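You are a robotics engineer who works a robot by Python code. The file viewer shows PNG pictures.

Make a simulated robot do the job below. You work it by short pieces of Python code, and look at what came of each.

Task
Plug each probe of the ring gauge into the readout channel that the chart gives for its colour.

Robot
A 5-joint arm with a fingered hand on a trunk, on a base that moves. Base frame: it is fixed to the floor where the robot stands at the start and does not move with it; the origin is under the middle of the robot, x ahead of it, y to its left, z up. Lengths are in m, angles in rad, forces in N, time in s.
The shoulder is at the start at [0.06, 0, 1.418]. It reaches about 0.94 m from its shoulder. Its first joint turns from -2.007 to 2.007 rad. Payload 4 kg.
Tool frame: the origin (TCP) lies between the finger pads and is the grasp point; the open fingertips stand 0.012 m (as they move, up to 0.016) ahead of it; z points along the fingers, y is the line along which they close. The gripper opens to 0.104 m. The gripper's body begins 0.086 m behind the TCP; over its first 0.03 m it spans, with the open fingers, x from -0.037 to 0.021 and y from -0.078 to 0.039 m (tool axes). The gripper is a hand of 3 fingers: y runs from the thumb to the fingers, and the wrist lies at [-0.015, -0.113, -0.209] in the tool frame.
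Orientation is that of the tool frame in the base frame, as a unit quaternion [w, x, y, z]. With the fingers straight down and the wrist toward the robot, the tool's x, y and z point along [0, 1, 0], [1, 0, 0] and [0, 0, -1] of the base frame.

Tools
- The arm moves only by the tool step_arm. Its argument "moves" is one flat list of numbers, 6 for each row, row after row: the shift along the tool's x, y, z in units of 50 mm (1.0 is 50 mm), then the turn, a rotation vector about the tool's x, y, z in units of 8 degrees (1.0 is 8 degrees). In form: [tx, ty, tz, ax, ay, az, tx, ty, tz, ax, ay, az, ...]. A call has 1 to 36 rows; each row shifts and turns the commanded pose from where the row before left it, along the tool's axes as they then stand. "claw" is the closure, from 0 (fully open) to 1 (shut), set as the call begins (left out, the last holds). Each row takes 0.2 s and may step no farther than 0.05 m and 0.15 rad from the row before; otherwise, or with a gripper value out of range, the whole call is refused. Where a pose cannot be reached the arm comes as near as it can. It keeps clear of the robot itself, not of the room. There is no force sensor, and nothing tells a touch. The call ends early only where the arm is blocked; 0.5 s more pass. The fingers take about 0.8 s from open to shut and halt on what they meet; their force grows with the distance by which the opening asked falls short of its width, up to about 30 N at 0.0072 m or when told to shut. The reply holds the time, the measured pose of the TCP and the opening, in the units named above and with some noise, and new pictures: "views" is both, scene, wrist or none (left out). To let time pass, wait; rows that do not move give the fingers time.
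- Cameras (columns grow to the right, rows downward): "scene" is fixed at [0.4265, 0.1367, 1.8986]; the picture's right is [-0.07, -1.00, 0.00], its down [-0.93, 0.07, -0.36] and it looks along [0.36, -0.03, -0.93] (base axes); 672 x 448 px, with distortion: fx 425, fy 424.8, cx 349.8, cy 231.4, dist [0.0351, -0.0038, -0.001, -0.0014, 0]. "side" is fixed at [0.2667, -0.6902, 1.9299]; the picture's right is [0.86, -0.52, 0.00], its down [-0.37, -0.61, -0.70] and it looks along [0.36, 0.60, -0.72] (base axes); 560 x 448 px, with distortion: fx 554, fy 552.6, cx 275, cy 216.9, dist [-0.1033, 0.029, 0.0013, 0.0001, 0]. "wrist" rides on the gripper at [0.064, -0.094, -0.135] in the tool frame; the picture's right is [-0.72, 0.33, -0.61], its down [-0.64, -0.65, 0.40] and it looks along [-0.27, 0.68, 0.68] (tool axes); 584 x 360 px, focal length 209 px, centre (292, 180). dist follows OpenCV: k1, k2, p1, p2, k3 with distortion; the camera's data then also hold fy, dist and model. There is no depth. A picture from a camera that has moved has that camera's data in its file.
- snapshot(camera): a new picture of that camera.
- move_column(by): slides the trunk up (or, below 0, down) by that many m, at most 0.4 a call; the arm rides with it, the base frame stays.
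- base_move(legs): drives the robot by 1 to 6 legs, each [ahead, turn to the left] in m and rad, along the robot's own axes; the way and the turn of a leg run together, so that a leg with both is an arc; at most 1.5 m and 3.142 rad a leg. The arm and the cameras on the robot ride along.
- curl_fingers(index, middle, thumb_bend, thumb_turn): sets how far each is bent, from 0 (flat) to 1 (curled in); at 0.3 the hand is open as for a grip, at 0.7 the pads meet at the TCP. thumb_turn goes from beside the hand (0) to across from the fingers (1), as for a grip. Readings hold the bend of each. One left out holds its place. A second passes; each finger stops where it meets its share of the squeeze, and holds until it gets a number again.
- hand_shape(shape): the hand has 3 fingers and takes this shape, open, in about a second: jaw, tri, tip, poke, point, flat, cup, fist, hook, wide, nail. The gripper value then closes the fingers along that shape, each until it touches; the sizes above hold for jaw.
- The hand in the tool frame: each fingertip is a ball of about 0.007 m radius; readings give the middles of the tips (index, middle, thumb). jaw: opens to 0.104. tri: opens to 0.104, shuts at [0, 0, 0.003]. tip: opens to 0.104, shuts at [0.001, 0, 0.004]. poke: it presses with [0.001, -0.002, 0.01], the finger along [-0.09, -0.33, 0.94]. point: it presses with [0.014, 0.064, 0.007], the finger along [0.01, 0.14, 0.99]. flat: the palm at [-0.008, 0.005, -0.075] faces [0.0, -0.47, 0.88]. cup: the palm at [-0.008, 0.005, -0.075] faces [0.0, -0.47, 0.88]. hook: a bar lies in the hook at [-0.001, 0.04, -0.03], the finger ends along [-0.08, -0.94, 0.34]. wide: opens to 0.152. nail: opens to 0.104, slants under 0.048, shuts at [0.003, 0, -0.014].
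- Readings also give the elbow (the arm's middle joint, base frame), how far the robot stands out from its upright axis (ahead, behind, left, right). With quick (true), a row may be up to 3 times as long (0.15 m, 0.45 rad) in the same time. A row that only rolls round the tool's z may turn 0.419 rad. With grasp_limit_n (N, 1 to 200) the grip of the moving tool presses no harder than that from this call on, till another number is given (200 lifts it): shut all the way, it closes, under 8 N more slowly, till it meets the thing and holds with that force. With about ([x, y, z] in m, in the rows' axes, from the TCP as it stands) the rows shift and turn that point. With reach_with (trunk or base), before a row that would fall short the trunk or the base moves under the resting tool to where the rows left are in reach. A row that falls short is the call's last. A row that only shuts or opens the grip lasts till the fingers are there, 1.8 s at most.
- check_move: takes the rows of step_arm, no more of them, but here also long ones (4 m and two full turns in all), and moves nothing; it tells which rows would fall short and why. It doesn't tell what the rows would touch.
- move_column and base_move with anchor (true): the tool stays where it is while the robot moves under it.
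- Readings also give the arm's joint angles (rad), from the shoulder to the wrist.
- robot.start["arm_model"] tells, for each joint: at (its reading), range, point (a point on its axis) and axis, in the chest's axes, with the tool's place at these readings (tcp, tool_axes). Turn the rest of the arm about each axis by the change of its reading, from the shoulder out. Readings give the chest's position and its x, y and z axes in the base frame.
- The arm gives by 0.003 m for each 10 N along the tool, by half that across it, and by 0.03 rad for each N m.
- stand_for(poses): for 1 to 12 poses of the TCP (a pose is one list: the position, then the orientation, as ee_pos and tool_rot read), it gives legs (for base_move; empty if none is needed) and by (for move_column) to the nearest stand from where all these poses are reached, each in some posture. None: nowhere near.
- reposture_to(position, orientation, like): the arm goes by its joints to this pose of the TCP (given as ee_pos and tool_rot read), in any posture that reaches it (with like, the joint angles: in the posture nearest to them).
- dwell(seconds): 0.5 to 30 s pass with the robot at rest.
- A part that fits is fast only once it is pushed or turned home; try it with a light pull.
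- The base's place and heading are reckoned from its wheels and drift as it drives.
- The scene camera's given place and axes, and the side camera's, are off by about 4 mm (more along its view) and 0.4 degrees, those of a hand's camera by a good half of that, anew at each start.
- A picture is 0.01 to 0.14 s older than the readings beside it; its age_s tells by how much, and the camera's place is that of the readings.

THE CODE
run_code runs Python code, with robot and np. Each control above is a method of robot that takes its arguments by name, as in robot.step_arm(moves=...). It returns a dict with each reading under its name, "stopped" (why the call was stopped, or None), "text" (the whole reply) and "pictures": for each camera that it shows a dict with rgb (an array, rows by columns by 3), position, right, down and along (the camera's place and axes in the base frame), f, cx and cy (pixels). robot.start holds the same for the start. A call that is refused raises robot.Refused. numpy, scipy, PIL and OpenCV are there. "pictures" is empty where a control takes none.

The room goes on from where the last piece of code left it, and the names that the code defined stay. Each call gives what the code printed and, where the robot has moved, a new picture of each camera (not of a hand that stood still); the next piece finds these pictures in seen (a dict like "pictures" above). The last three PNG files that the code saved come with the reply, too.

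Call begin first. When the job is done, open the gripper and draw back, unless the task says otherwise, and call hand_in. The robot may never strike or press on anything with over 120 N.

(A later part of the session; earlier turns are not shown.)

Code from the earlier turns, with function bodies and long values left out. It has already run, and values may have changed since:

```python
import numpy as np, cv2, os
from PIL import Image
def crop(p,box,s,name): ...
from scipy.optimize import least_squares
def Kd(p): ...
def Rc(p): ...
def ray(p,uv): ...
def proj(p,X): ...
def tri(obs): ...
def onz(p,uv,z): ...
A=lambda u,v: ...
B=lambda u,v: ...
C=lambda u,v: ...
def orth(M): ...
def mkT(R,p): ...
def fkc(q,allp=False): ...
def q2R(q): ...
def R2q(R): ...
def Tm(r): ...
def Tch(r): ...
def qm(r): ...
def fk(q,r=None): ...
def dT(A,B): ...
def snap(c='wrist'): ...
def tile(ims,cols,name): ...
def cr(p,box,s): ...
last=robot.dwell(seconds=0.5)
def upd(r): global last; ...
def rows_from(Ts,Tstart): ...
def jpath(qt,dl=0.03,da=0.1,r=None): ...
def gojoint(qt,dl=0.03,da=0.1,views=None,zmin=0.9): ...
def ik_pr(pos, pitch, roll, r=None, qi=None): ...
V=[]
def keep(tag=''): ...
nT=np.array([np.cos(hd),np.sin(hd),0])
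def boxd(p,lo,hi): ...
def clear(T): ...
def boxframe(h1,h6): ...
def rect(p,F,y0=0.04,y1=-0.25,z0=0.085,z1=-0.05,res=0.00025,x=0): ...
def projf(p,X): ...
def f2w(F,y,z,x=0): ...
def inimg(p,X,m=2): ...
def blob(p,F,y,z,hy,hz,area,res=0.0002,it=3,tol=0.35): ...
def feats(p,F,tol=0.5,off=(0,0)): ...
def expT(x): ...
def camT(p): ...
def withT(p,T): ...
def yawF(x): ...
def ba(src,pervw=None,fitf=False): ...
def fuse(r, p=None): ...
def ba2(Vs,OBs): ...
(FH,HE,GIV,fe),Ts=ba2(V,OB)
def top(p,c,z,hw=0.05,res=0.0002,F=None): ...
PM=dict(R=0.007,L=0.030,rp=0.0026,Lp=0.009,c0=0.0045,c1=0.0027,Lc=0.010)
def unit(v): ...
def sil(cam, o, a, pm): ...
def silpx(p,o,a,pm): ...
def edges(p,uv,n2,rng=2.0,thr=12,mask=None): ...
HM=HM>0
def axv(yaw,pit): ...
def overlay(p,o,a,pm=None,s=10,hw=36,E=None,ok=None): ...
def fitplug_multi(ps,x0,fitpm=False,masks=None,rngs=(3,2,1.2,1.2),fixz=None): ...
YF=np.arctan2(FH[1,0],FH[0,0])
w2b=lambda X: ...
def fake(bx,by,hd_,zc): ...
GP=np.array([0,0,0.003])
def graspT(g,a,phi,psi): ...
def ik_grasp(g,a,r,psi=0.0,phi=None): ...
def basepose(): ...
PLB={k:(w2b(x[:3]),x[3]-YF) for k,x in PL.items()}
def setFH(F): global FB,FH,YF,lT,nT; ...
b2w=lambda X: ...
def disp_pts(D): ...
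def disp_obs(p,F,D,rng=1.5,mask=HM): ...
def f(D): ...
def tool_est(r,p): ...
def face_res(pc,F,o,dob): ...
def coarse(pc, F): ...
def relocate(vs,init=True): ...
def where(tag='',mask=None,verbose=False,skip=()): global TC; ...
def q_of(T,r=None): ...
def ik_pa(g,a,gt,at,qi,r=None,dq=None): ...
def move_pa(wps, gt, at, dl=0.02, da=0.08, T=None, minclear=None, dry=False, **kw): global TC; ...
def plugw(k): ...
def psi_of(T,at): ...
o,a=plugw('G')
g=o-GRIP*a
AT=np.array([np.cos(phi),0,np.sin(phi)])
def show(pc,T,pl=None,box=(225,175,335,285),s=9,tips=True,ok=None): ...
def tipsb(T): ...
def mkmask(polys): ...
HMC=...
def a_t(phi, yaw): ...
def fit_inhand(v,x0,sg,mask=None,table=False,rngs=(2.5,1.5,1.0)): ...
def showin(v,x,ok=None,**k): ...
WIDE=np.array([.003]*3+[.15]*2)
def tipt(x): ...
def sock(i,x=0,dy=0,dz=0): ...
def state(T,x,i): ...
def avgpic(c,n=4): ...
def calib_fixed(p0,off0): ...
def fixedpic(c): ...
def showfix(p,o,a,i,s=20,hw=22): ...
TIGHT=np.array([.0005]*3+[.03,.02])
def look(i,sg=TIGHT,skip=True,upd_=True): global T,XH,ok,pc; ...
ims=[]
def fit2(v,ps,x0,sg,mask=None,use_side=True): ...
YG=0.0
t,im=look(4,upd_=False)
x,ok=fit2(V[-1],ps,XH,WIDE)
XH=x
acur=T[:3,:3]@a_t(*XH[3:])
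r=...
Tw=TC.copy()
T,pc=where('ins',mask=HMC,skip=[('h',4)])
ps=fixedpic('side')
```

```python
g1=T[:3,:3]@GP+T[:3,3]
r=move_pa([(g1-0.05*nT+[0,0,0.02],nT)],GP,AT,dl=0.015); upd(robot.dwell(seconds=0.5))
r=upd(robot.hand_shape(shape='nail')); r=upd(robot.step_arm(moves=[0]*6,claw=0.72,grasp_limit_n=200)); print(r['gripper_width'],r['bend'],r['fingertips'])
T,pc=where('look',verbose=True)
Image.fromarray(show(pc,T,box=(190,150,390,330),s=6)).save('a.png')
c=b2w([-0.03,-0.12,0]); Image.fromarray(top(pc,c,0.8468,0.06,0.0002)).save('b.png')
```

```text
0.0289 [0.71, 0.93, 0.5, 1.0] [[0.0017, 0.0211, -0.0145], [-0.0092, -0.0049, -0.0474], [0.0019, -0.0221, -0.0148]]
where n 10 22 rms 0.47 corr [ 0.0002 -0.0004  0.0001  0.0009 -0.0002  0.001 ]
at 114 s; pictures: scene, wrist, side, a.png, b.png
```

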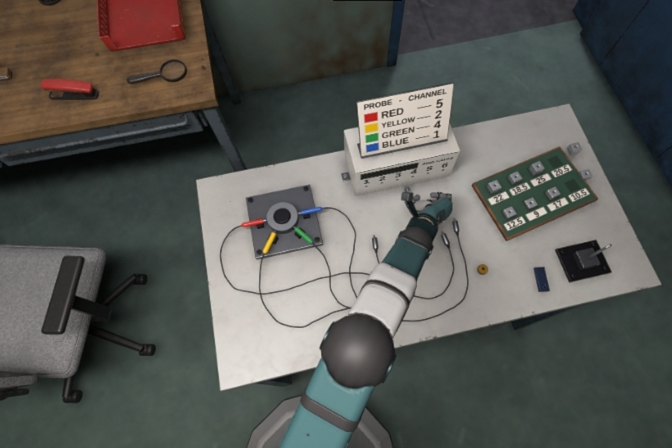

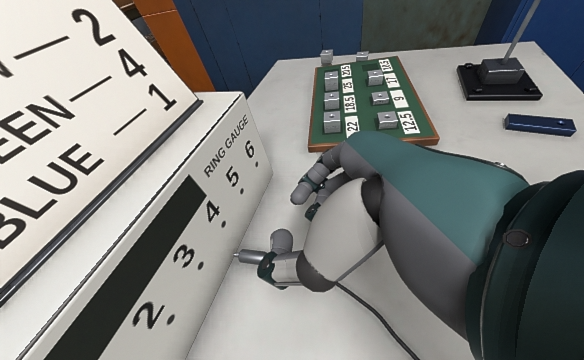

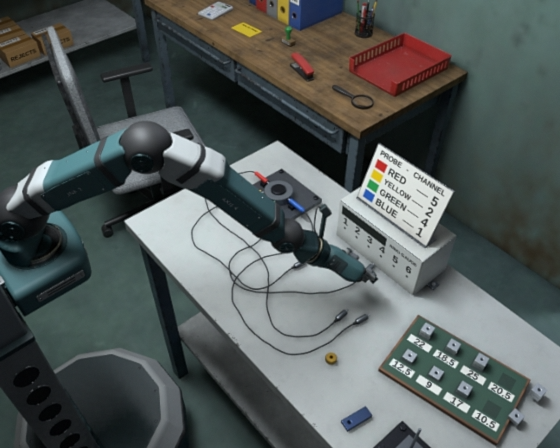

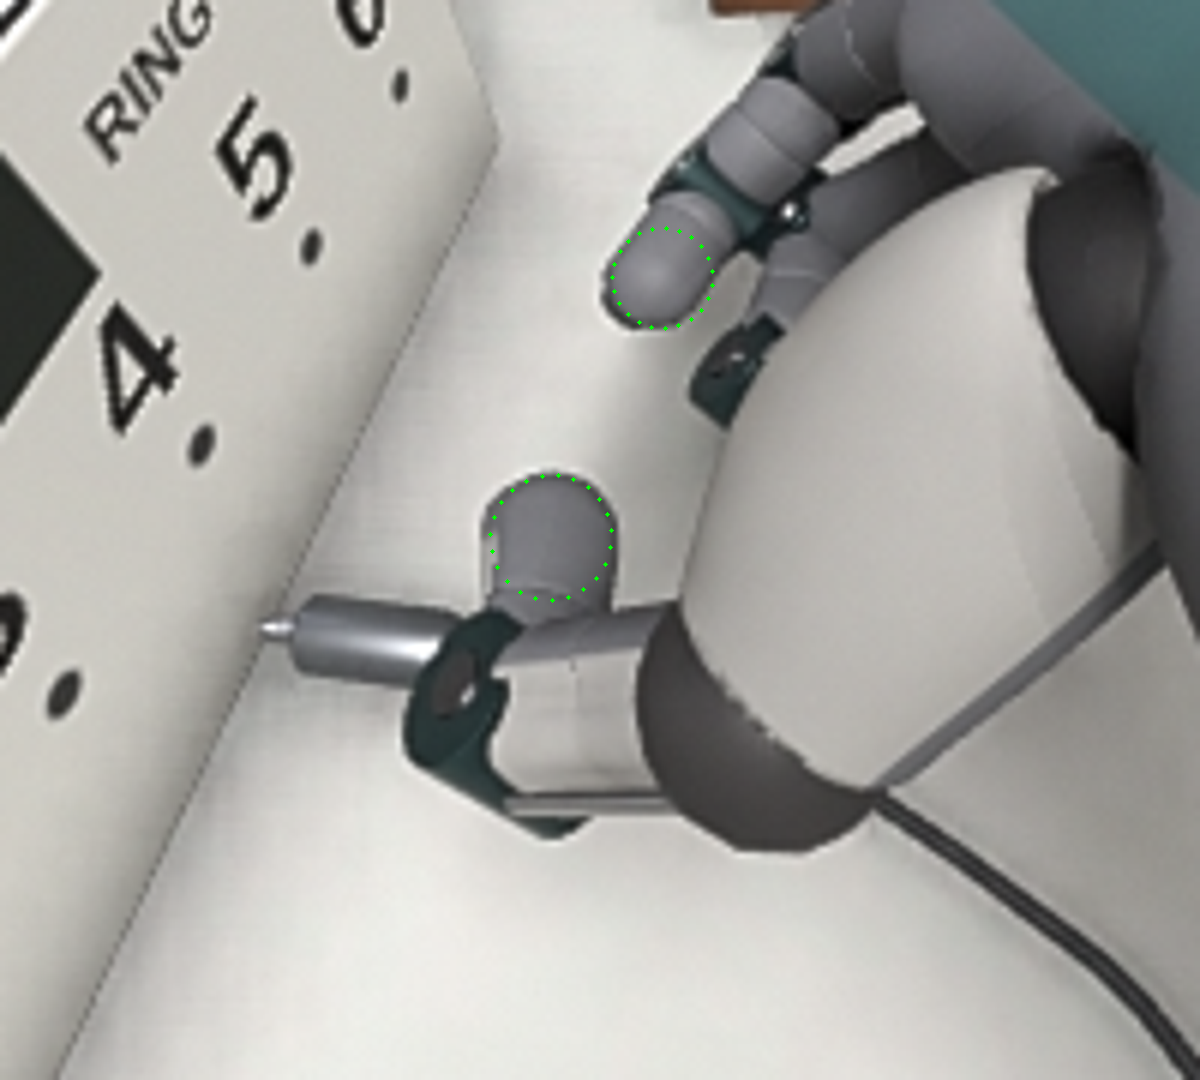

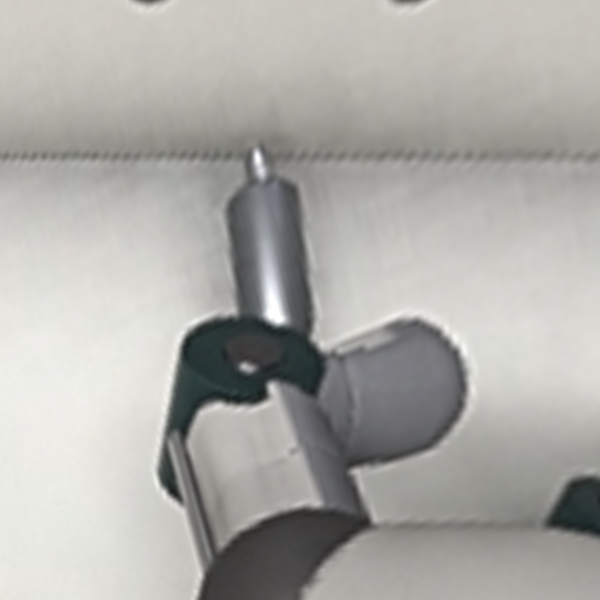

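```python
def touch_test(c,GPx,hs):
    g=b2w([c[0],c[1],-0.0435]); q,phi,e=ik_grasp(g,nT,last); at=a_t(phi,0); print('phi',np.degrees(phi),e)
    T,pc=where(); move_pa([(g+[0,0,0.03],nT),(g+[0,0,hs[0]],nT)],GPx,at,dl=0.015); upd(robot.dwell(seconds=0.5))
    T,pc=where(); move_pa([(g+[0,0,hs[0]],nT)],GPx,at); ims=[]
    for h in hs:
        move_pa([(g+[0,0,h],nT)],GPx,at); Tw=TC.copy(); upd(robot.dwell(seconds=0.5)); T,pc=where(); globals()['TC']=Tw
        tb=tipsb(T)[:,2]+0.0435
        print('cmd %.1f got %.2f'%(h*1000,((T@np.r_[GPx,1])[2]-g[2])*1000),'reading %.2f'%(((Tm(last)@np.r_[GPx,1])[2]-g[2])*1000),'tips',(tb*1000).round(1),'rot',np.degrees(dT(Tw,T)[3:]).round(2),last['bend'],last['fingertips'])
        ims.append(show(pc,T,box=(240,165,330,285),s=5))
    globals()['TC']=T; move_pa([(g+[0,0,0.03],nT)],GPx,at,dl=0.015)
    return ims
r=upd(robot.hand_shape(shape='tip')); r=upd(robot.step_arm(moves=[0]*6,claw=0.72)); print(r['gripper_width'],r['bend'],r['fingertips'])
ims=touch_test((-0.075,-0.165),GP,[0.007,0.005,0.004,0.003,0.002,0.001,0.0,-0.001])
tile(ims,4,'a.png')
```

```text
0.0272 [0.65, 0.94, 0.6, 1.0] [[0.0013, 0.0151, 0.003], [-0.0093, -0.0037, -0.049], [0.0008, -0.0166, 0.0011]]
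phi 54.43845411533551 3.149688902737518e-11
cmd 7.0 got 7.23 reading 6.66 tips [6.9 7.1] rot [ 0.1  -0.16  0.11] [0.59, 0.93, 0.59, 1.0] [[0.0001, 0.0213, 0.0037], [-0.0092, -0.0037, -0.0463], [0.0001, -0.0233, 0.0034]]
cmd 5.0 got 6.17 reading 5.96 tips [5.8 6. ] rot [ 0.11 -0.19  0.1 ] [0.59, 0.93, 0.59, 1.0] [[0.0001, 0.0213, 0.0037], [-0.0092, -0.0037, -0.0463], [0.0001, -0.0233, 0.0034]]
cmd 4.0 got 5.04 reading 4.66 tips [4.7 4.9] rot [ 0.09 -0.16  0.09] [0.59, 0.93, 0.59, 1.0] [[0.0001, 0.0213, 0.0037], [-0.0092, -0.0037, -0.0463], [0.0001, -0.0233, 0.0034]]
cmd 3.0 got 3.97 reading 3.46 tips [3.6 3.8] rot [ 0.1  -0.19  0.09] [0.59, 0.93, 0.59, 1.0] [[0.0001, 0.0213, 0.0037], [-0.0092, -0.0037, -0.0463], [0.0001, -0.0233, 0.0034]]
cmd 2.0 got 3.25 reading 3.97 tips [2.9 2.9] rot [ 0.21 -0.11  0.1 ] [0.59, 0.93, 0.59, 1.0] [[0.0001, 0.0213, 0.0037], [-0.0092, -0.0037, -0.0463], [-0.0009, -0.0225, 0.0024]]
cmd 1.0 got 2.85 reading 3.67 tips [2.5 3. ] rot [ 0.21 -0.07  0.09] [0.58, 0.93, 0.58, 1.0] [[0.0001, 0.0213, 0.0037], [-0.0092, -0.0037, -0.0463], [0.0008, -0.0224, 0.004]]
cmd 0.0 got 2.75 reading 2.07 tips [2.4 3.4] rot [ 0.13 -0.04  0.13] [0.59, 0.93, 0.58, 1.0] [[0.0001, 0.0213, 0.0037], [-0.0092, -0.0037, -0.0463], [0.0008, -0.0236, 0.003]]
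cmd -1.0 got 3.04 reading 2.37 tips [2.7 3.2] rot [0.12 0.02 0.1 ] [0.59, 0.93, 0.57, 1.0] [[0.0001, 0.0213, 0.0037], [-0.0092, -0.0037, -0.0463], [0.0002, -0.0229, 0.003]]
at 127 s; pictures: scene, wrist, side, a.png
```

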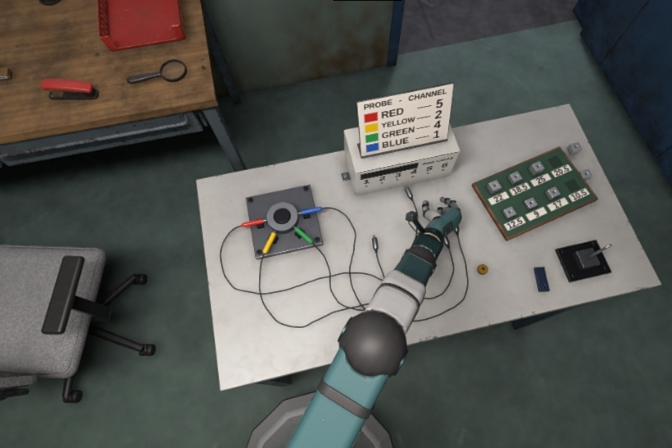

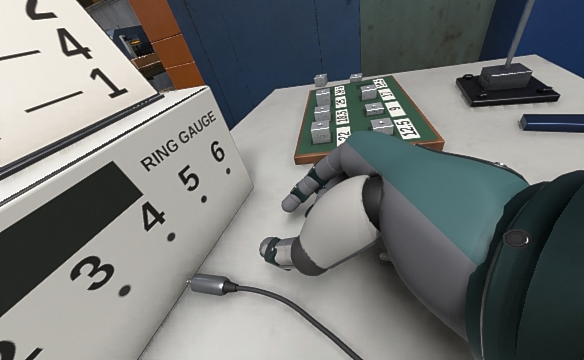

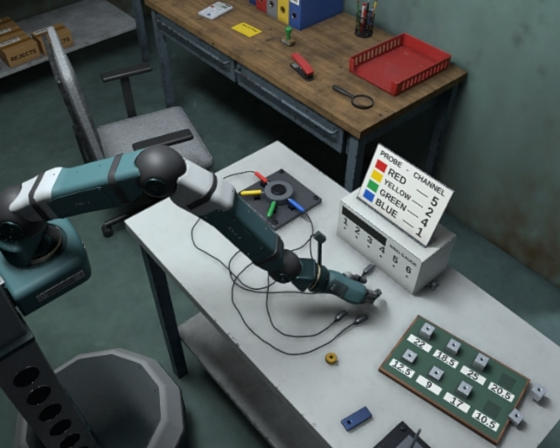

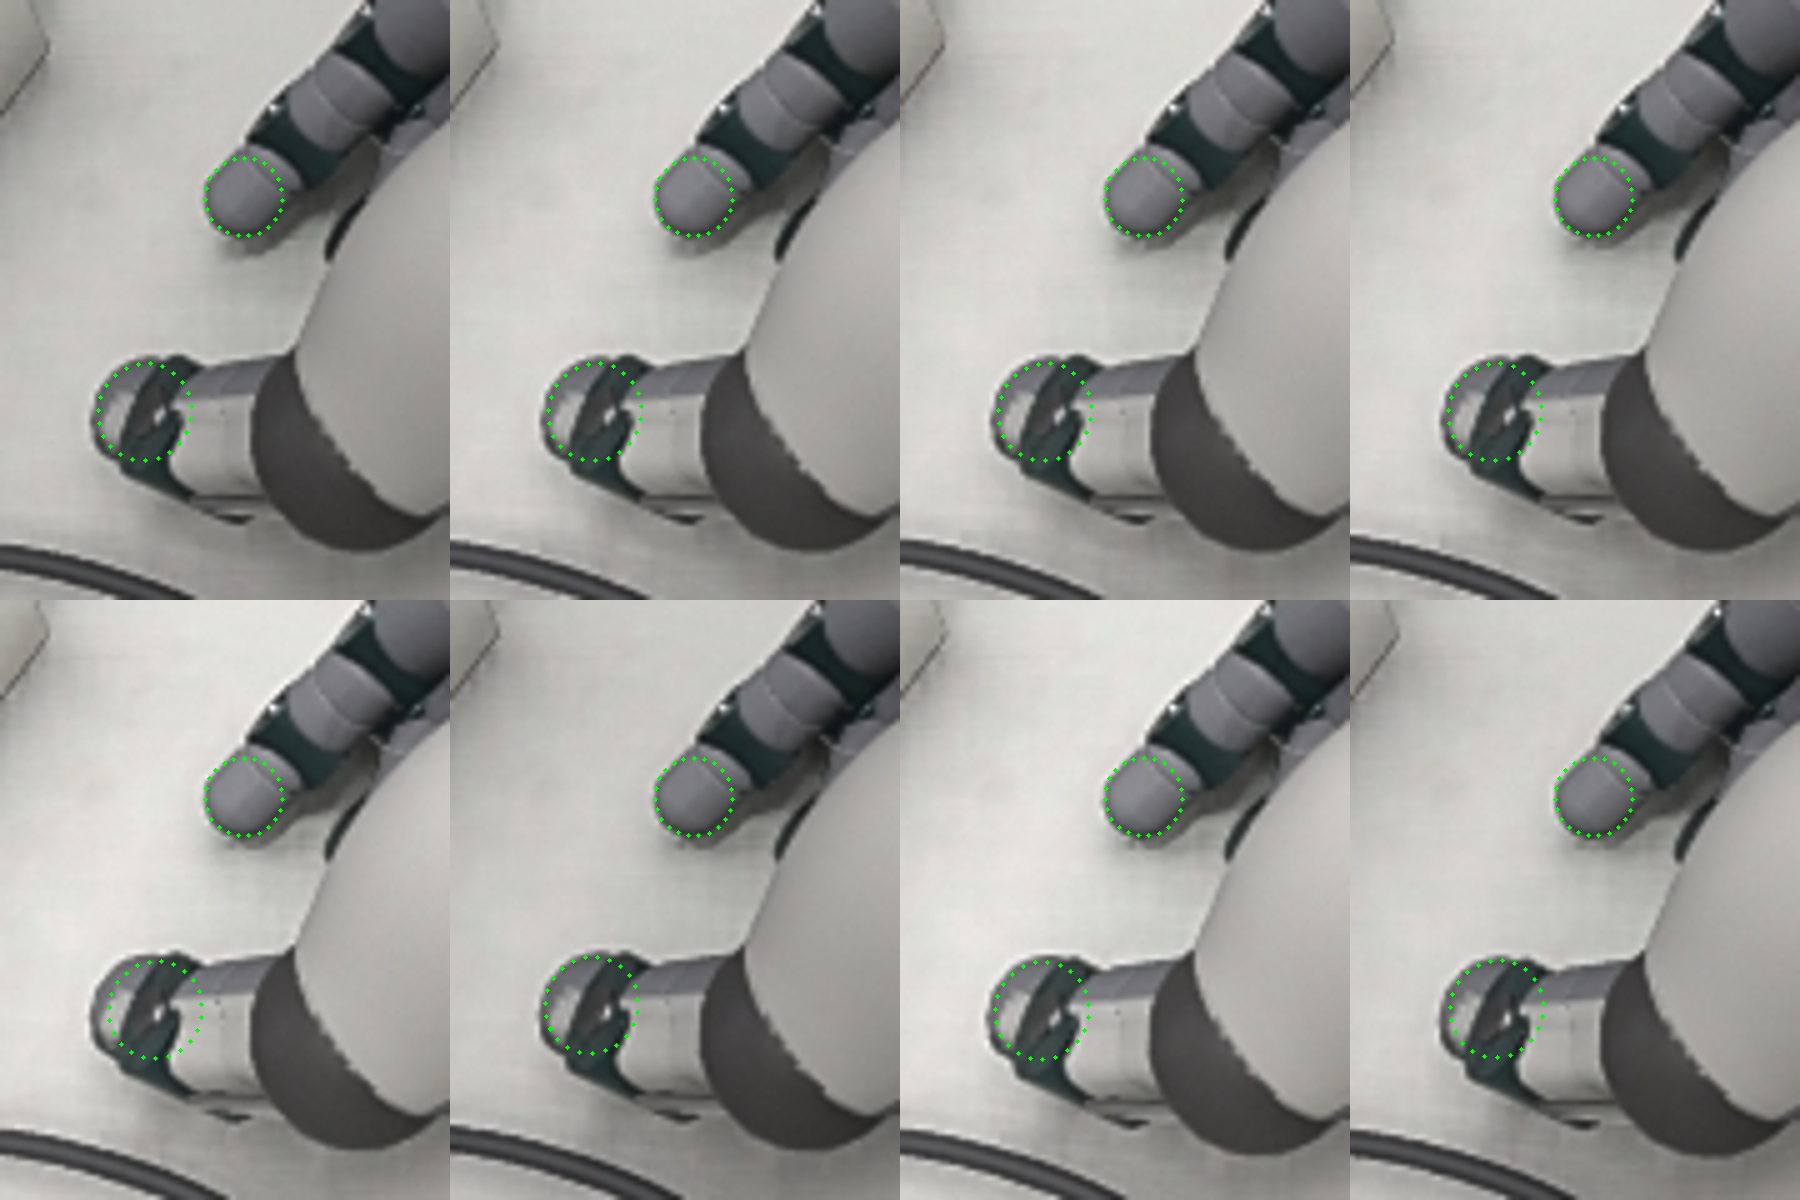

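```python
def fit_table(k,vs,init=None,masks=None,rngs=(3,2,1.2)):
    ob,yw=PLB[k] if init is None else init
    o=b2w(ob); x,e,n=fitplug_multi([v['pc'] for v in vs],[o[0],o[1],FH[2,3]-0.0435,YF+yw,0],fixz=FH[2,3]-0.0435,masks=masks,rngs=rngs)
    PLB[k]=(w2b(x[:3]),x[3]-YF); print(k,(PLB[k][0]*1000).round(1),np.degrees(PLB[k][1]).round(1),'err',round(e,2),n)
    return overlay(vs[-1]['pc'],x[:3],axv(x[3],x[4]),s=6)
T,pc=where('look')
im=fit_table('G',V[-1:],init=(np.array([-0.009,-0.112,-0.0435]),np.radians(4)))
r=upd(robot.hand_shape(shape='nail')); r=upd(robot.step_arm(moves=[0]*6,claw=0.72)); upd(robot.dwell(seconds=0.5)); print(last['gripper_width'],last['bend'],last['fingertips'])
GN=np.array([0.002,0,-0.015])
HMT=HM.copy()
m=HM.astype(np.uint8).copy(); cv2.fillPoly(m,[np.array([(268,228),(296,226),(296,205),(288,195),(305,165),(345,135),(380,230),(325,295),(280,292),(255,275),(262,255)])],1); HM=m>0
ims=touch_test((-0.065,-0.155),GN,[0.009,0.007,0.005,0.004,0.003,0.002,0.001,0.0])
tile(ims,4,'a.png'); Image.fromarray(im).save('b.png')
```

```text
G [  -9.3 -112.3  -43.5] 6.8 err 0.11 53
0.0287 [0.71, 0.93, 0.5, 1.0] [[0.0017, 0.0211, -0.0139], [-0.0095, -0.0047, -0.0481], [0.0021, -0.022, -0.0152]]
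phi 57.61478616218354 2.0059515364663358e-10
cmd 9.0 got 8.83 reading 7.85 tips [7.2 9.8] rot [ 0.09 -0.1   0.24] [0.71, 0.93, 0.5, 1.0] [[0.0017, 0.0211, -0.0139], [-0.0095, -0.0047, -0.0481], [0.0021, -0.022, -0.0152]]
cmd 7.0 got 7.30 reading 6.87 tips [5.7 8.3] rot [ 0.08 -0.13  0.24] [0.71, 0.93, 0.5, 1.0] [[0.0017, 0.0211, -0.0139], [-0.0095, -0.0047, -0.0481], [0.0021, -0.022, -0.0152]]
cmd 5.0 got 6.24 reading 4.26 tips [4.7 7.2] rot [-0.03 -0.17  0.04] [0.71, 0.93, 0.5, 1.0] [[0.0017, 0.0211, -0.0139], [-0.0092, -0.0037, -0.0466], [0.0021, -0.022, -0.0152]]
cmd 4.0 got 5.96 reading 4.86 tips [4.5 6.8] rot [-0.09 -0.16 -0.06] [0.71, 0.93, 0.5, 1.0] [[0.0017, 0.0211, -0.0139], [-0.0092, -0.0037, -0.0466], [0.0021, -0.022, -0.0152]]
cmd 3.0 got 5.73 reading 3.94 tips [4.3 6.6] rot [-0.14 -0.16 -0.17] [0.71, 0.93, 0.5, 1.0] [[0.0017, 0.0211, -0.0139], [-0.0092, -0.0037, -0.0466], [0.0021, -0.022, -0.0152]]
cmd 2.0 got 6.18 reading 4.37 tips [4.8 6.9] rot [-0.19 -0.19 -0.5 ] [0.71, 0.93, 0.5, 1.0] [[0.0017, 0.0211, -0.0139], [-0.0088, -0.0031, -0.0466], [0.0021, -0.022, -0.0152]]
cmd 1.0 got 5.75 reading 3.99 tips [4.4 6.5] rot [-0.21 -0.22 -0.48] [0.71, 0.93, 0.5, 1.0] [[0.0017, 0.0211, -0.0139], [-0.0097, -0.0038, -0.0468], [0.0021, -0.022, -0.0152]]
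cmd 0.0 got 5.55 reading 3.69 tips [4.3 6.2] rot [-0.23 -0.27 -0.63] [0.71, 0.93, 0.5, 1.0] [[0.0017, 0.0211, -0.0139], [-0.0097, -0.0038, -0.0468], [0.0021, -0.022, -0.0152]]
at 141 s; pictures: scene, wrist, side, a.png, b.png
```

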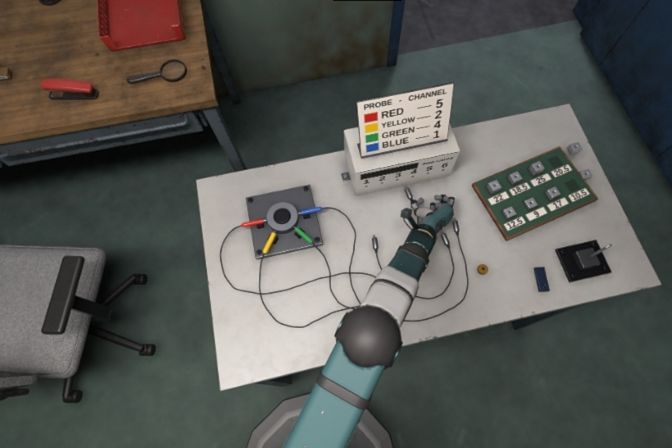

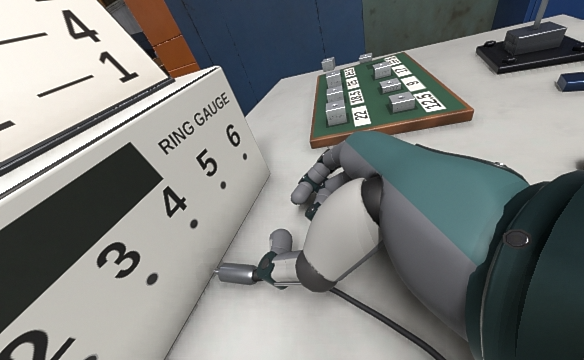

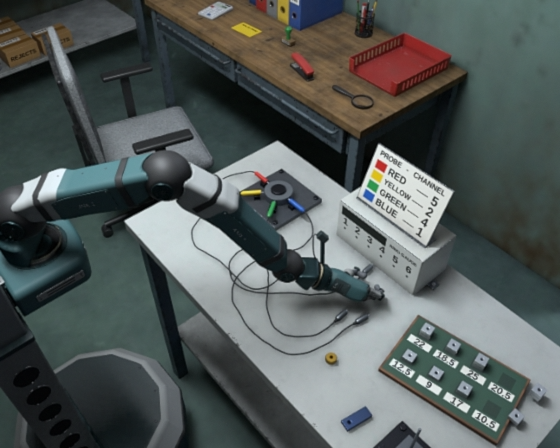

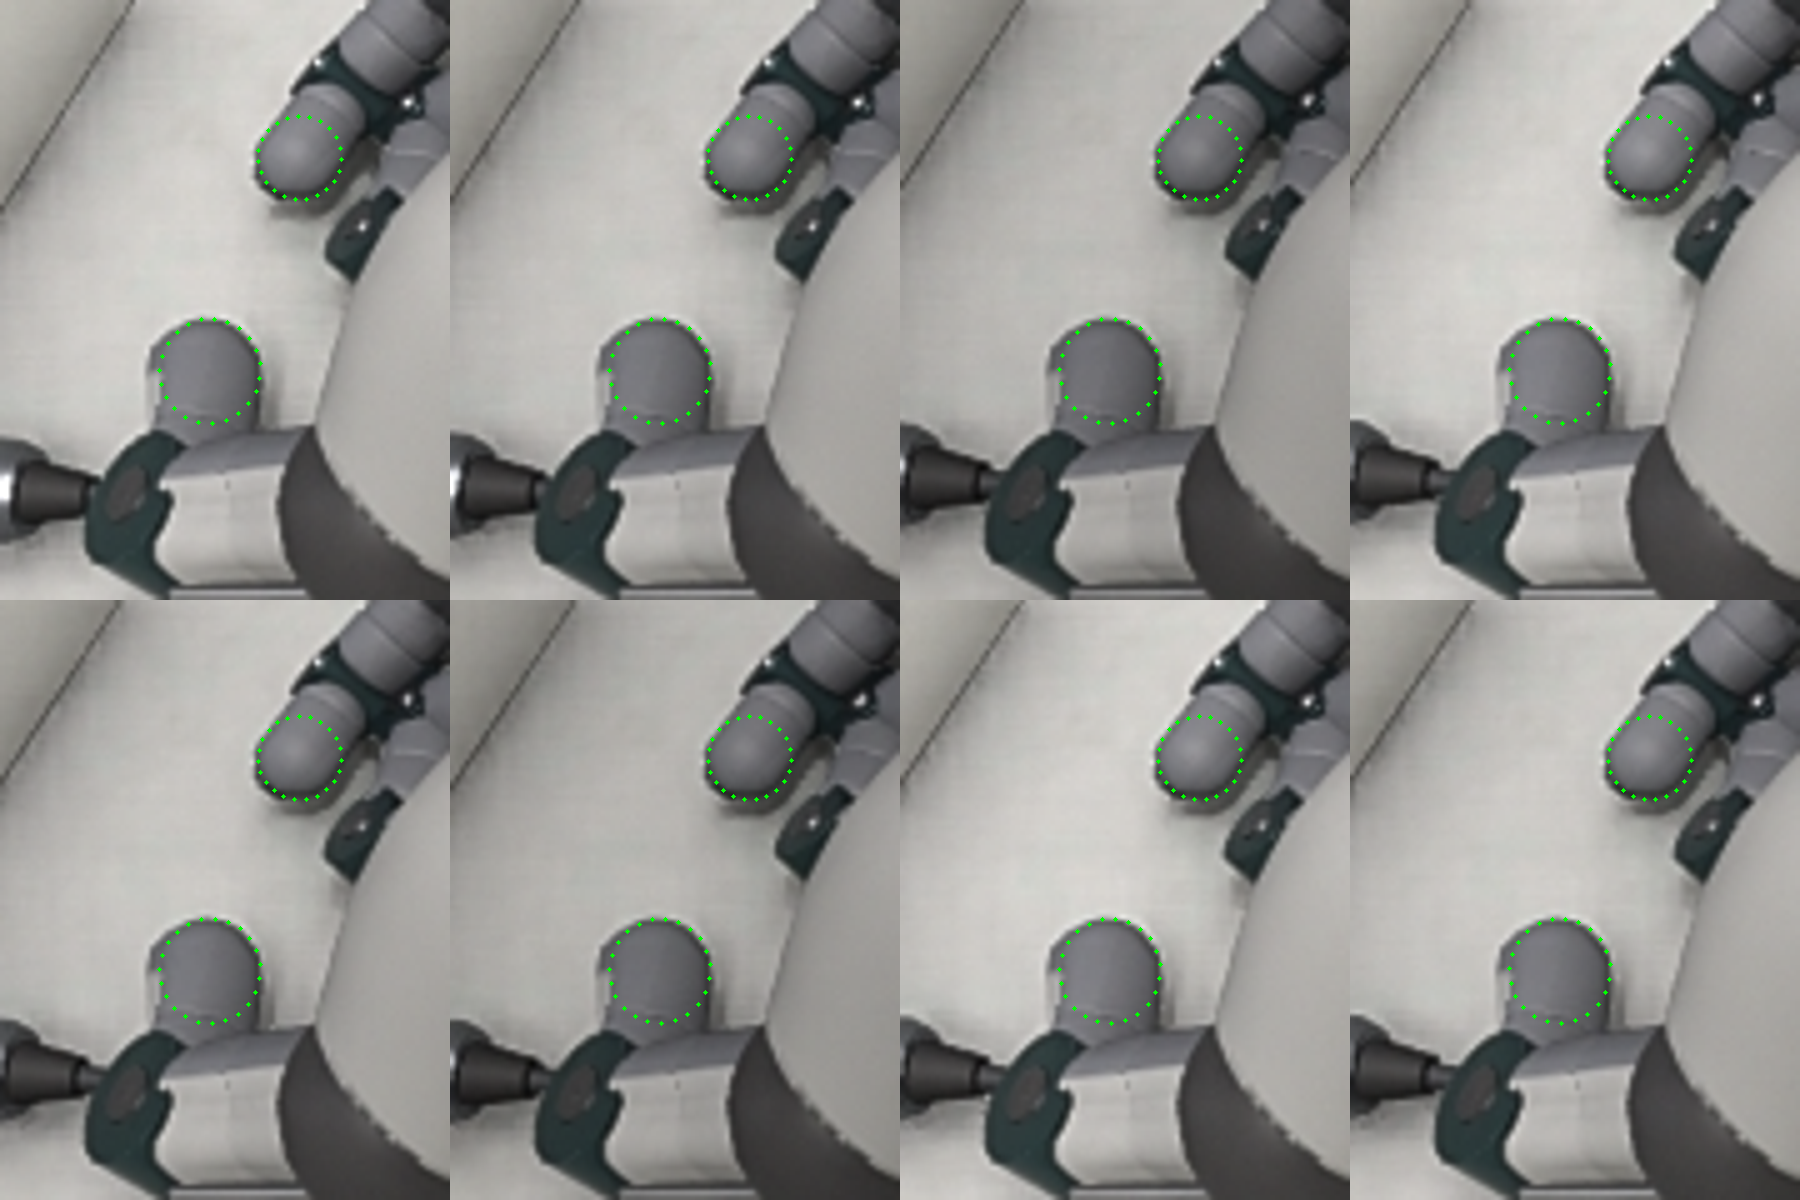

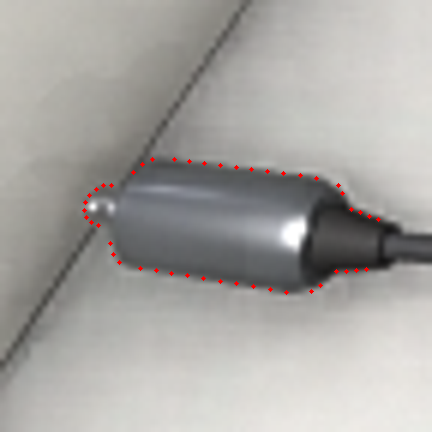

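```python
HMN=HM.copy(); HM=HMT.copy()
r=upd(robot.hand_shape(shape='tip')); r=upd(robot.step_arm(moves=[0]*6,claw=0.72)); upd(robot.dwell(seconds=0.5))
def approach(k,psi=4,grip=0.018,h=0.002,GPx=GP,phi=None,hover=0.03):
    global AT,g,o,a,T,pc
    o,a=plugw(k); g=o-grip*a
    if phi is None: q,ph,e=ik_grasp(g,a,last,psi=np.radians(psi))
    else: ph=np.radians(phi)
    AT=a_t(ph,0); print('phi',np.degrees(ph).round(1))
    T,pc=where(); g0=T[:3,:3]@GPx+T[:3,3]; zt=max(g0[2],g[2]+hover)
    move_pa([(np.r_[g[:2],zt],a),(g+[0,0,0.012],a)],GPx,AT,dl=0.015); upd(robot.dwell(seconds=0.5))
    T,pc=where(); move_pa([(g+[0,0,h+0.003],a)],GPx,AT,dl=0.005); upd(robot.dwell(seconds=0.5))
    T,pc=where(); move_pa([(g+[0,0,h],a)],GPx,AT,dl=0.005); Tw=TC.copy(); upd(robot.dwell(seconds=0.5))
    T,pc=where(); print('psi',psi_of(T,AT).round(1),'tips rel grip',((tipsb(T)-w2b(g))*1000).round(1).tolist(),last['fingertips'])
    return show(pc,T,(o,a))
im=approach('G',h=0.0015); Image.fromarray(im).save('a.png')
```

```text
phi 45.6
psi 3.9 tips rel grip [[3.0, -21.3, 1.6], [-2.8, 21.8, 6.1]] [[-0.0007, 0.0219, 0.0044], [-0.0091, -0.0043, -0.046], [0.0, -0.0218, 0.0029]]
at 149 s; pictures: scene, wrist, side, a.png
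```

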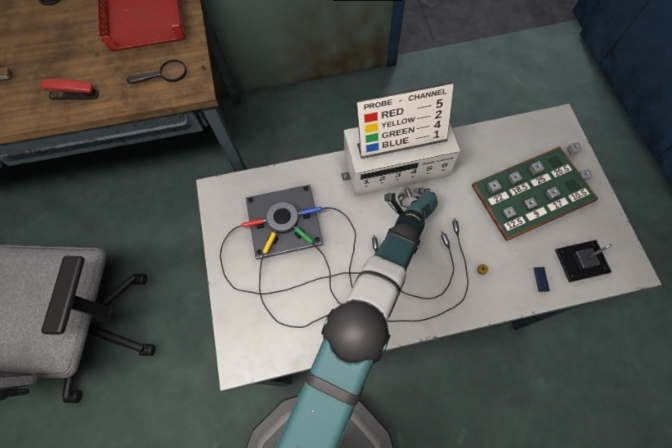

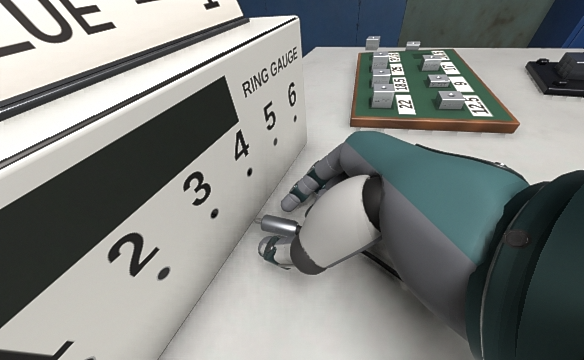

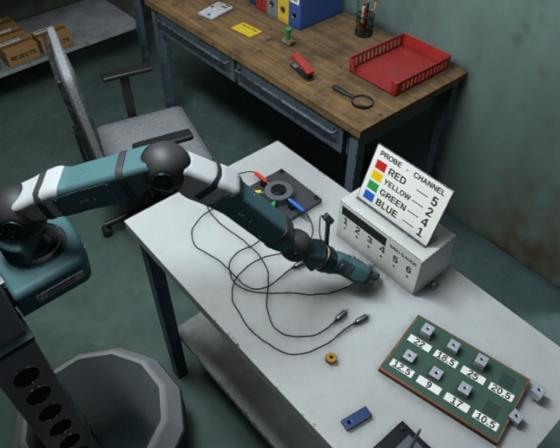

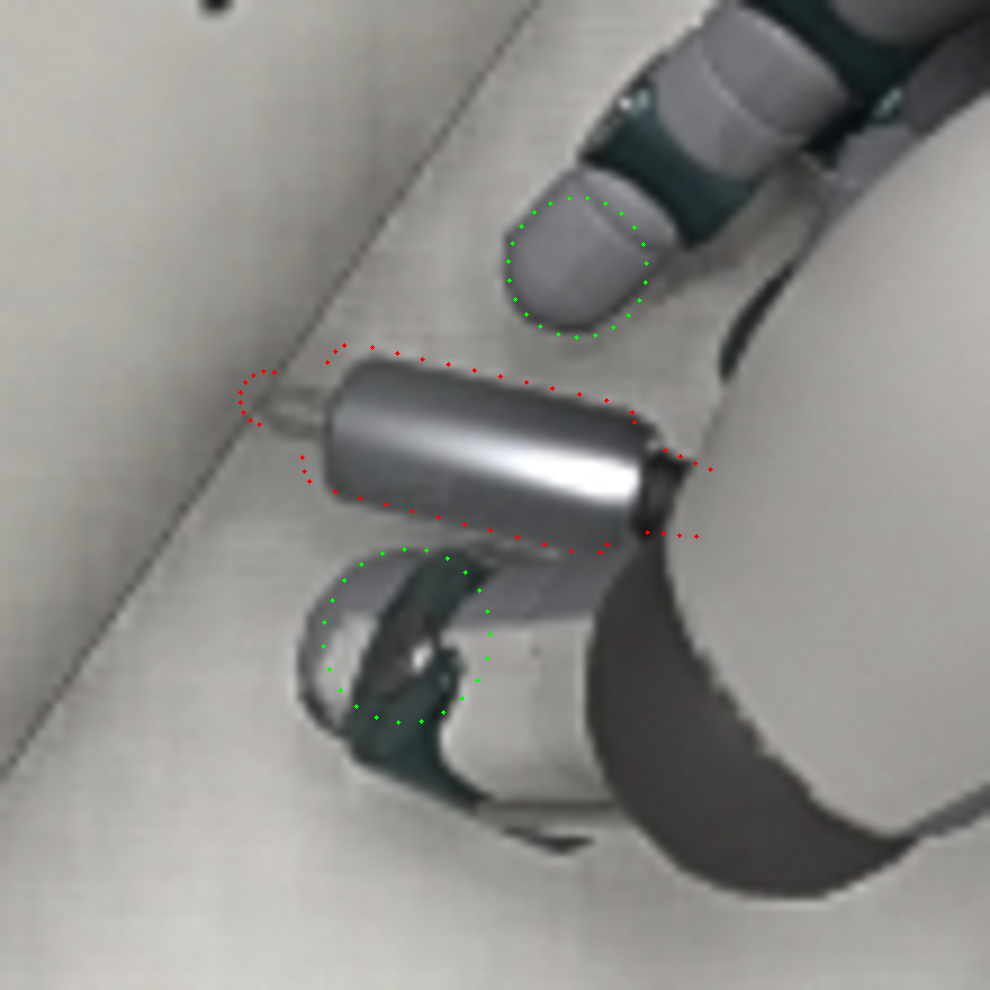

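```python
fit_table('G',V[-1:],rngs=(3,2,1.2))
g1=T[:3,:3]@GP+T[:3,3]; move_pa([(g1+[0,0,0.012],T[:3,:3]@AT)],GP,AT)
im=approach('G',psi=1.5,h=0.0005,hover=0.012); ims=[im]
r=upd(robot.step_arm(moves=[0]*6,claw=1.0,grasp_limit_n=8)); upd(robot.dwell(seconds=0.5)); print(last['time_s'],last['gripper_width'],last['bend'],last['fingertips'])
T,pc=where('close'); print('tips rel grip',((tipsb(T)-w2b(g))*1000).round(1).tolist())
def x_from(o,a,T):
    ain=T[:3,:3].T@a; return np.r_[(np.linalg.inv(T)@np.r_[o,1])[:3],np.arctan2(ain[2],ain[0]),np.arcsin(ain[1])]
XH,ok=fit_inhand(V[-1],x_from(o,a,T),WIDE,table=True); ims.append(showin(V[-1],XH,ok))
tile(ims,2,'a.png')
```

```text
G [ -11.8 -111.9  -43.5] 7.0 err 0.07 36
phi 47.8
psi 1.4 tips rel grip [[3.1, -21.8, 1.3], [-3.2, 20.8, 4.0]] [[-0.0004, 0.0213, 0.0048], [-0.0091, -0.0037, -0.0483], [0.0, -0.0218, 0.0029]]
154.8 0.0061 [0.64, 0.93, 0.67, 1.0] [[0.0012, 0.0129, 0.0048], [-0.0091, -0.0037, -0.0483], [0.0004, -0.0124, 0.0033]]
tips rel grip [[3.2, -14.0, 3.3], [-1.5, 10.9, 4.3]]
inhand o [ 9.6  0.6 19.6] phi,yaw [48.5 -0.4] tip [16.3  0.5 27.3] n 19 rms 1.21 sd [0.1 0.2 0.2] [0.6 0.5]
at 155 s; pictures: scene, wrist, side, a.png
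```

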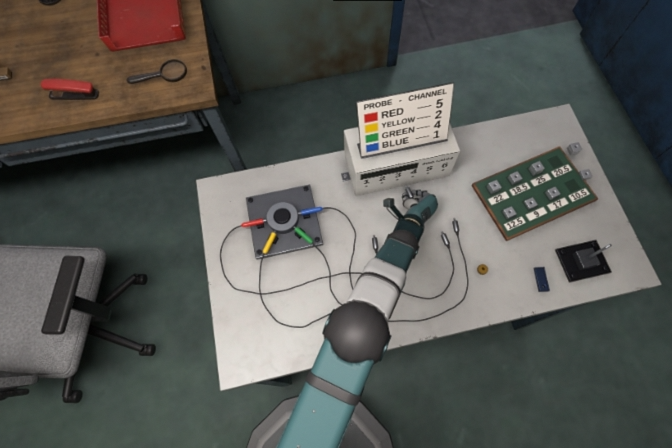

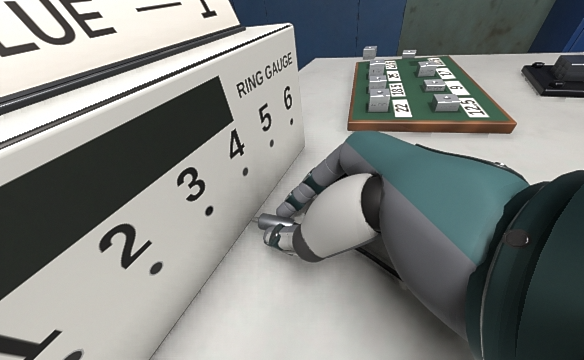

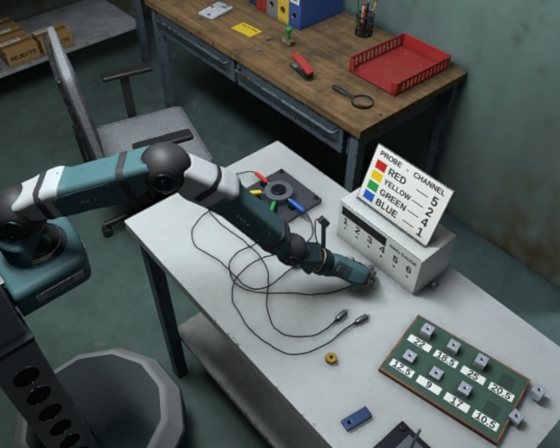

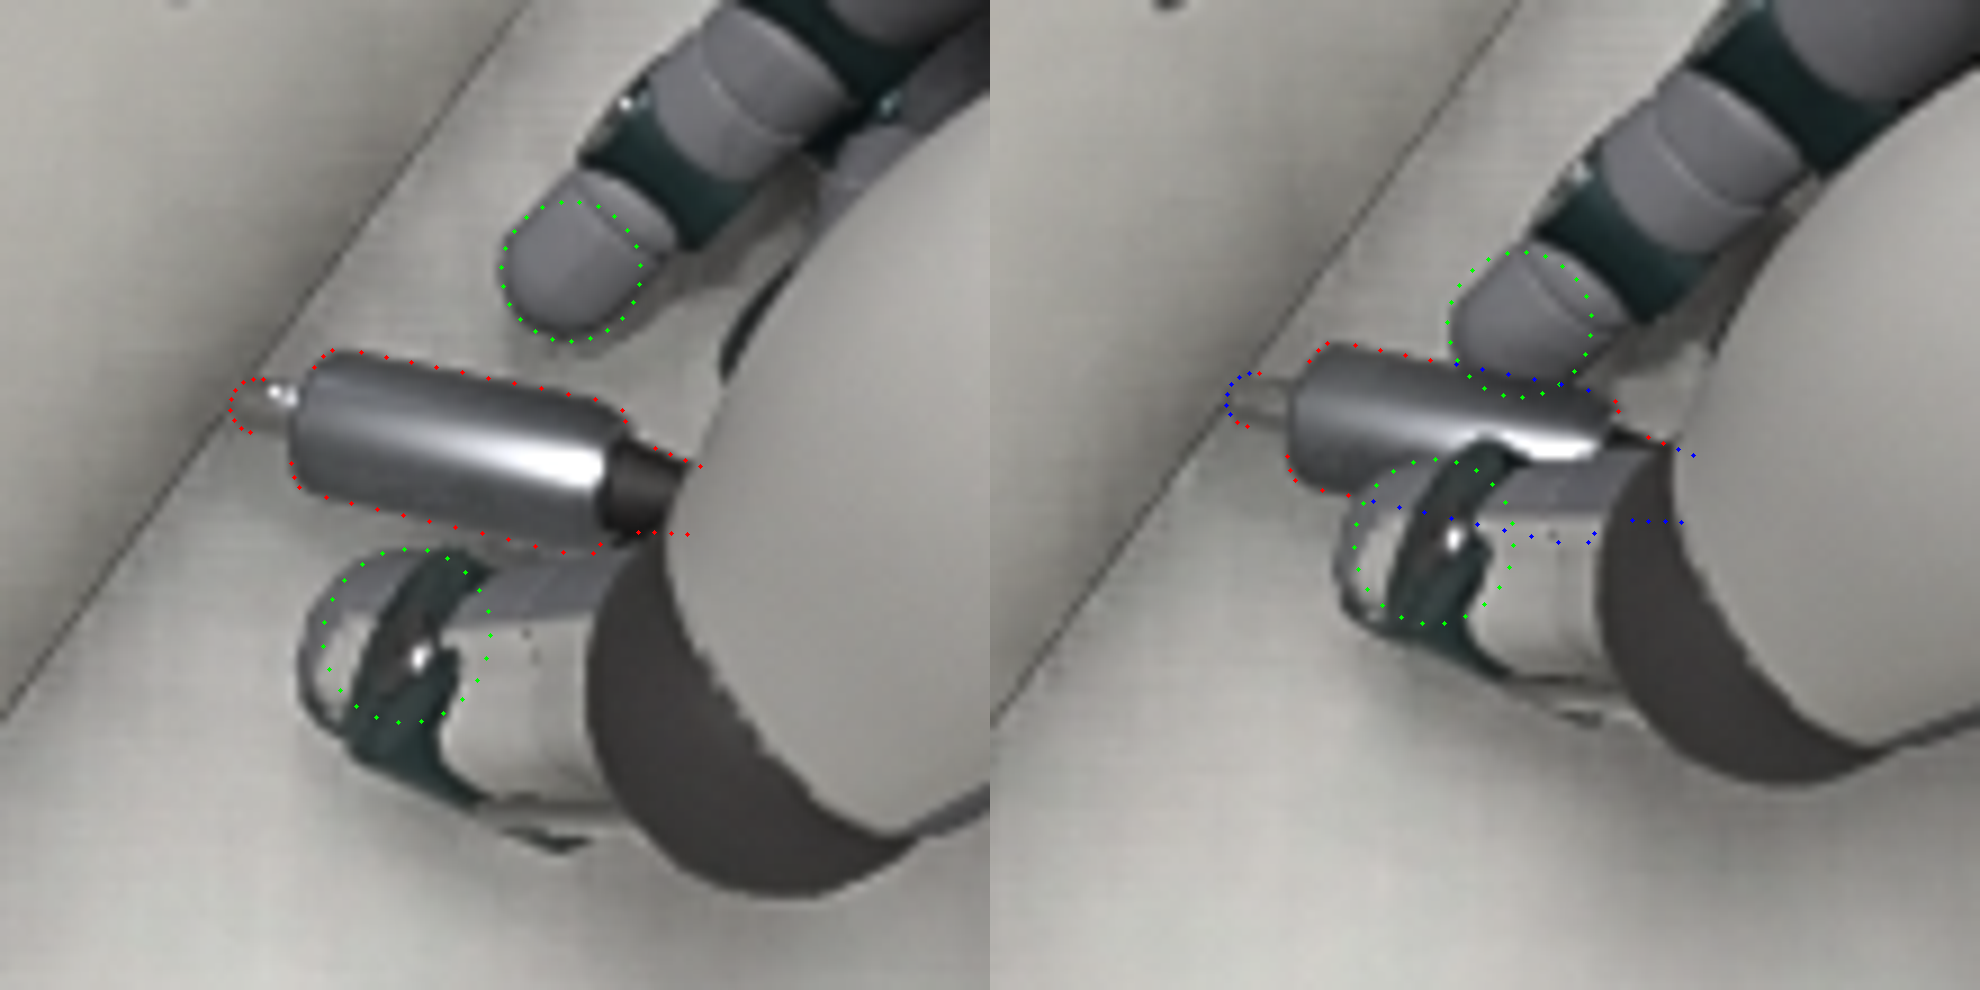

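```python
g1=T[:3,:3]@GP+T[:3,3]; a1=T[:3,:3]@AT
move_pa([(g1+[0,0,0.006],a1),(g1+[0,0,0.006]-0.04*nT,a1)],GP,AT,dl=0.008)
ims=[]
def offs(x):
    a=a_t(*x[3:]); f=np.array(last['fingertips']); m=(f[0]+f[2])/2; d=x[:3]-m; d-=a*(d@a); return d@np.array([-np.sin(x[3]),0,np.cos(x[3])])
for k in range(8):
    upd(robot.dwell(seconds=2.0)); T,pc=where('hold'); x,ok=fit_inhand(V[-1],XH,TIGHT); print('  t',last['time_s'],last['gripper_width'],last['bend'],last['fingertips'][0],last['fingertips'][2],'offset %.1f'%(offs(x)*1000))
    ims.append(showin(V[-1],x,ok,box=(240,185,320,265),s=6))
tile(ims,4,'a.png')
```

```text
inhand o [ 8.4 -1.  19.8] phi,yaw [55.3 -1.3] tip [14.2 -1.3 28.2] n 15 rms 2.03 sd [0.2 0.3 0.5] [1.  0.8]
  t 158.8 0.0073 [0.67, 1.0, 0.67, 1.0] [0.0009, 0.0105, 0.0046] [0.0007, -0.0101, 0.0017] offset 3.2
inhand o [ 9.5  1.  19.4] phi,yaw [48.6 -1.1] tip [16.3  0.8 27. ] n 6 rms 1.39 sd [0.3 0.3 0.5] [1.3 1. ]
  t 160.8 0.0086 [0.7, 0.99, 0.67, 1.0] [0.0011, 0.0083, 0.0025] [0.0007, -0.0087, 0.0018] offset 4.9
inhand o [ 9.8  0.9 19.5] phi,yaw [48.  -1.6] tip [16.6  0.6 27. ] n 8 rms 2.11 sd [0.3 0.3 0.5] [1.4 1. ]
  t 162.8 0.0086 [0.7, 0.99, 0.67, 1.0] [0.0011, 0.0083, 0.0025] [0.0007, -0.0087, 0.0018] offset 5.0
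inhand o [ 8.2  0.1 19.7] phi,yaw [50.2 -0.2] tip [14.7  0.1 27.5] n 6 rms 2.06 sd [0.5 0.4 0.5] [2.1 0.8]
  t 164.8 0.0052 [0.68, 0.98, 0.68, 1.0] [0.0016, 0.0089, 0.004] [0.0001, -0.0081, 0.0018] offset 5.1
inhand o [ 9.3  0.5 19.5] phi,yaw [50.8 -2.5] tip [15.8  0.1 27.4] n 5 rms 1.76 sd [0.5 0.3 0.4] [2.2 1.2]
  t 166.8 0.0066 [0.69, 0.98, 0.68, 1.0] [0.0009, 0.0087, 0.0039] [0.0001, -0.0081, 0.0018] offset 3.7
inhand o [ 9.5  0.7 19.5] phi,yaw [49.7 -2.9] tip [16.1  0.1 27.3] n 4 rms 0.61 sd [0.4 0.3 0.4] [1.8 1. ]
  t 168.8 0.0066 [0.69, 0.98, 0.68, 1.0] [0.0009, 0.0087, 0.0039] [0.0001, -0.0081, 0.0018] offset 3.9
inhand o [ 7.4 -1.  19.7] phi,yaw [52.8 -1.4] tip [13.6 -1.3 27.8] n 7 rms 0.48 sd [0.3 0.3 0.5] [1.2 0.7]
  t 170.8 0.0066 [0.69, 0.98, 0.68, 1.0] [0.0009, 0.0087, 0.0039] [0.0001, -0.0081, 0.0018] offset 4.7
inhand o [ 7.2 -1.2 19.7] phi,yaw [50.  -0.8] tip [13.8 -1.3 27.5] n 8 rms 0.7 sd [0.2 0.3 0.5] [1.1 0.8]
  t 172.8 0.0066 [0.69, 0.98, 0.68, 1.0] [0.0009, 0.0087, 0.0039] [0.0001, -0.0081, 0.0018] offset 5.7
at 173 s; pictures: scene, wrist, side, a.png
```

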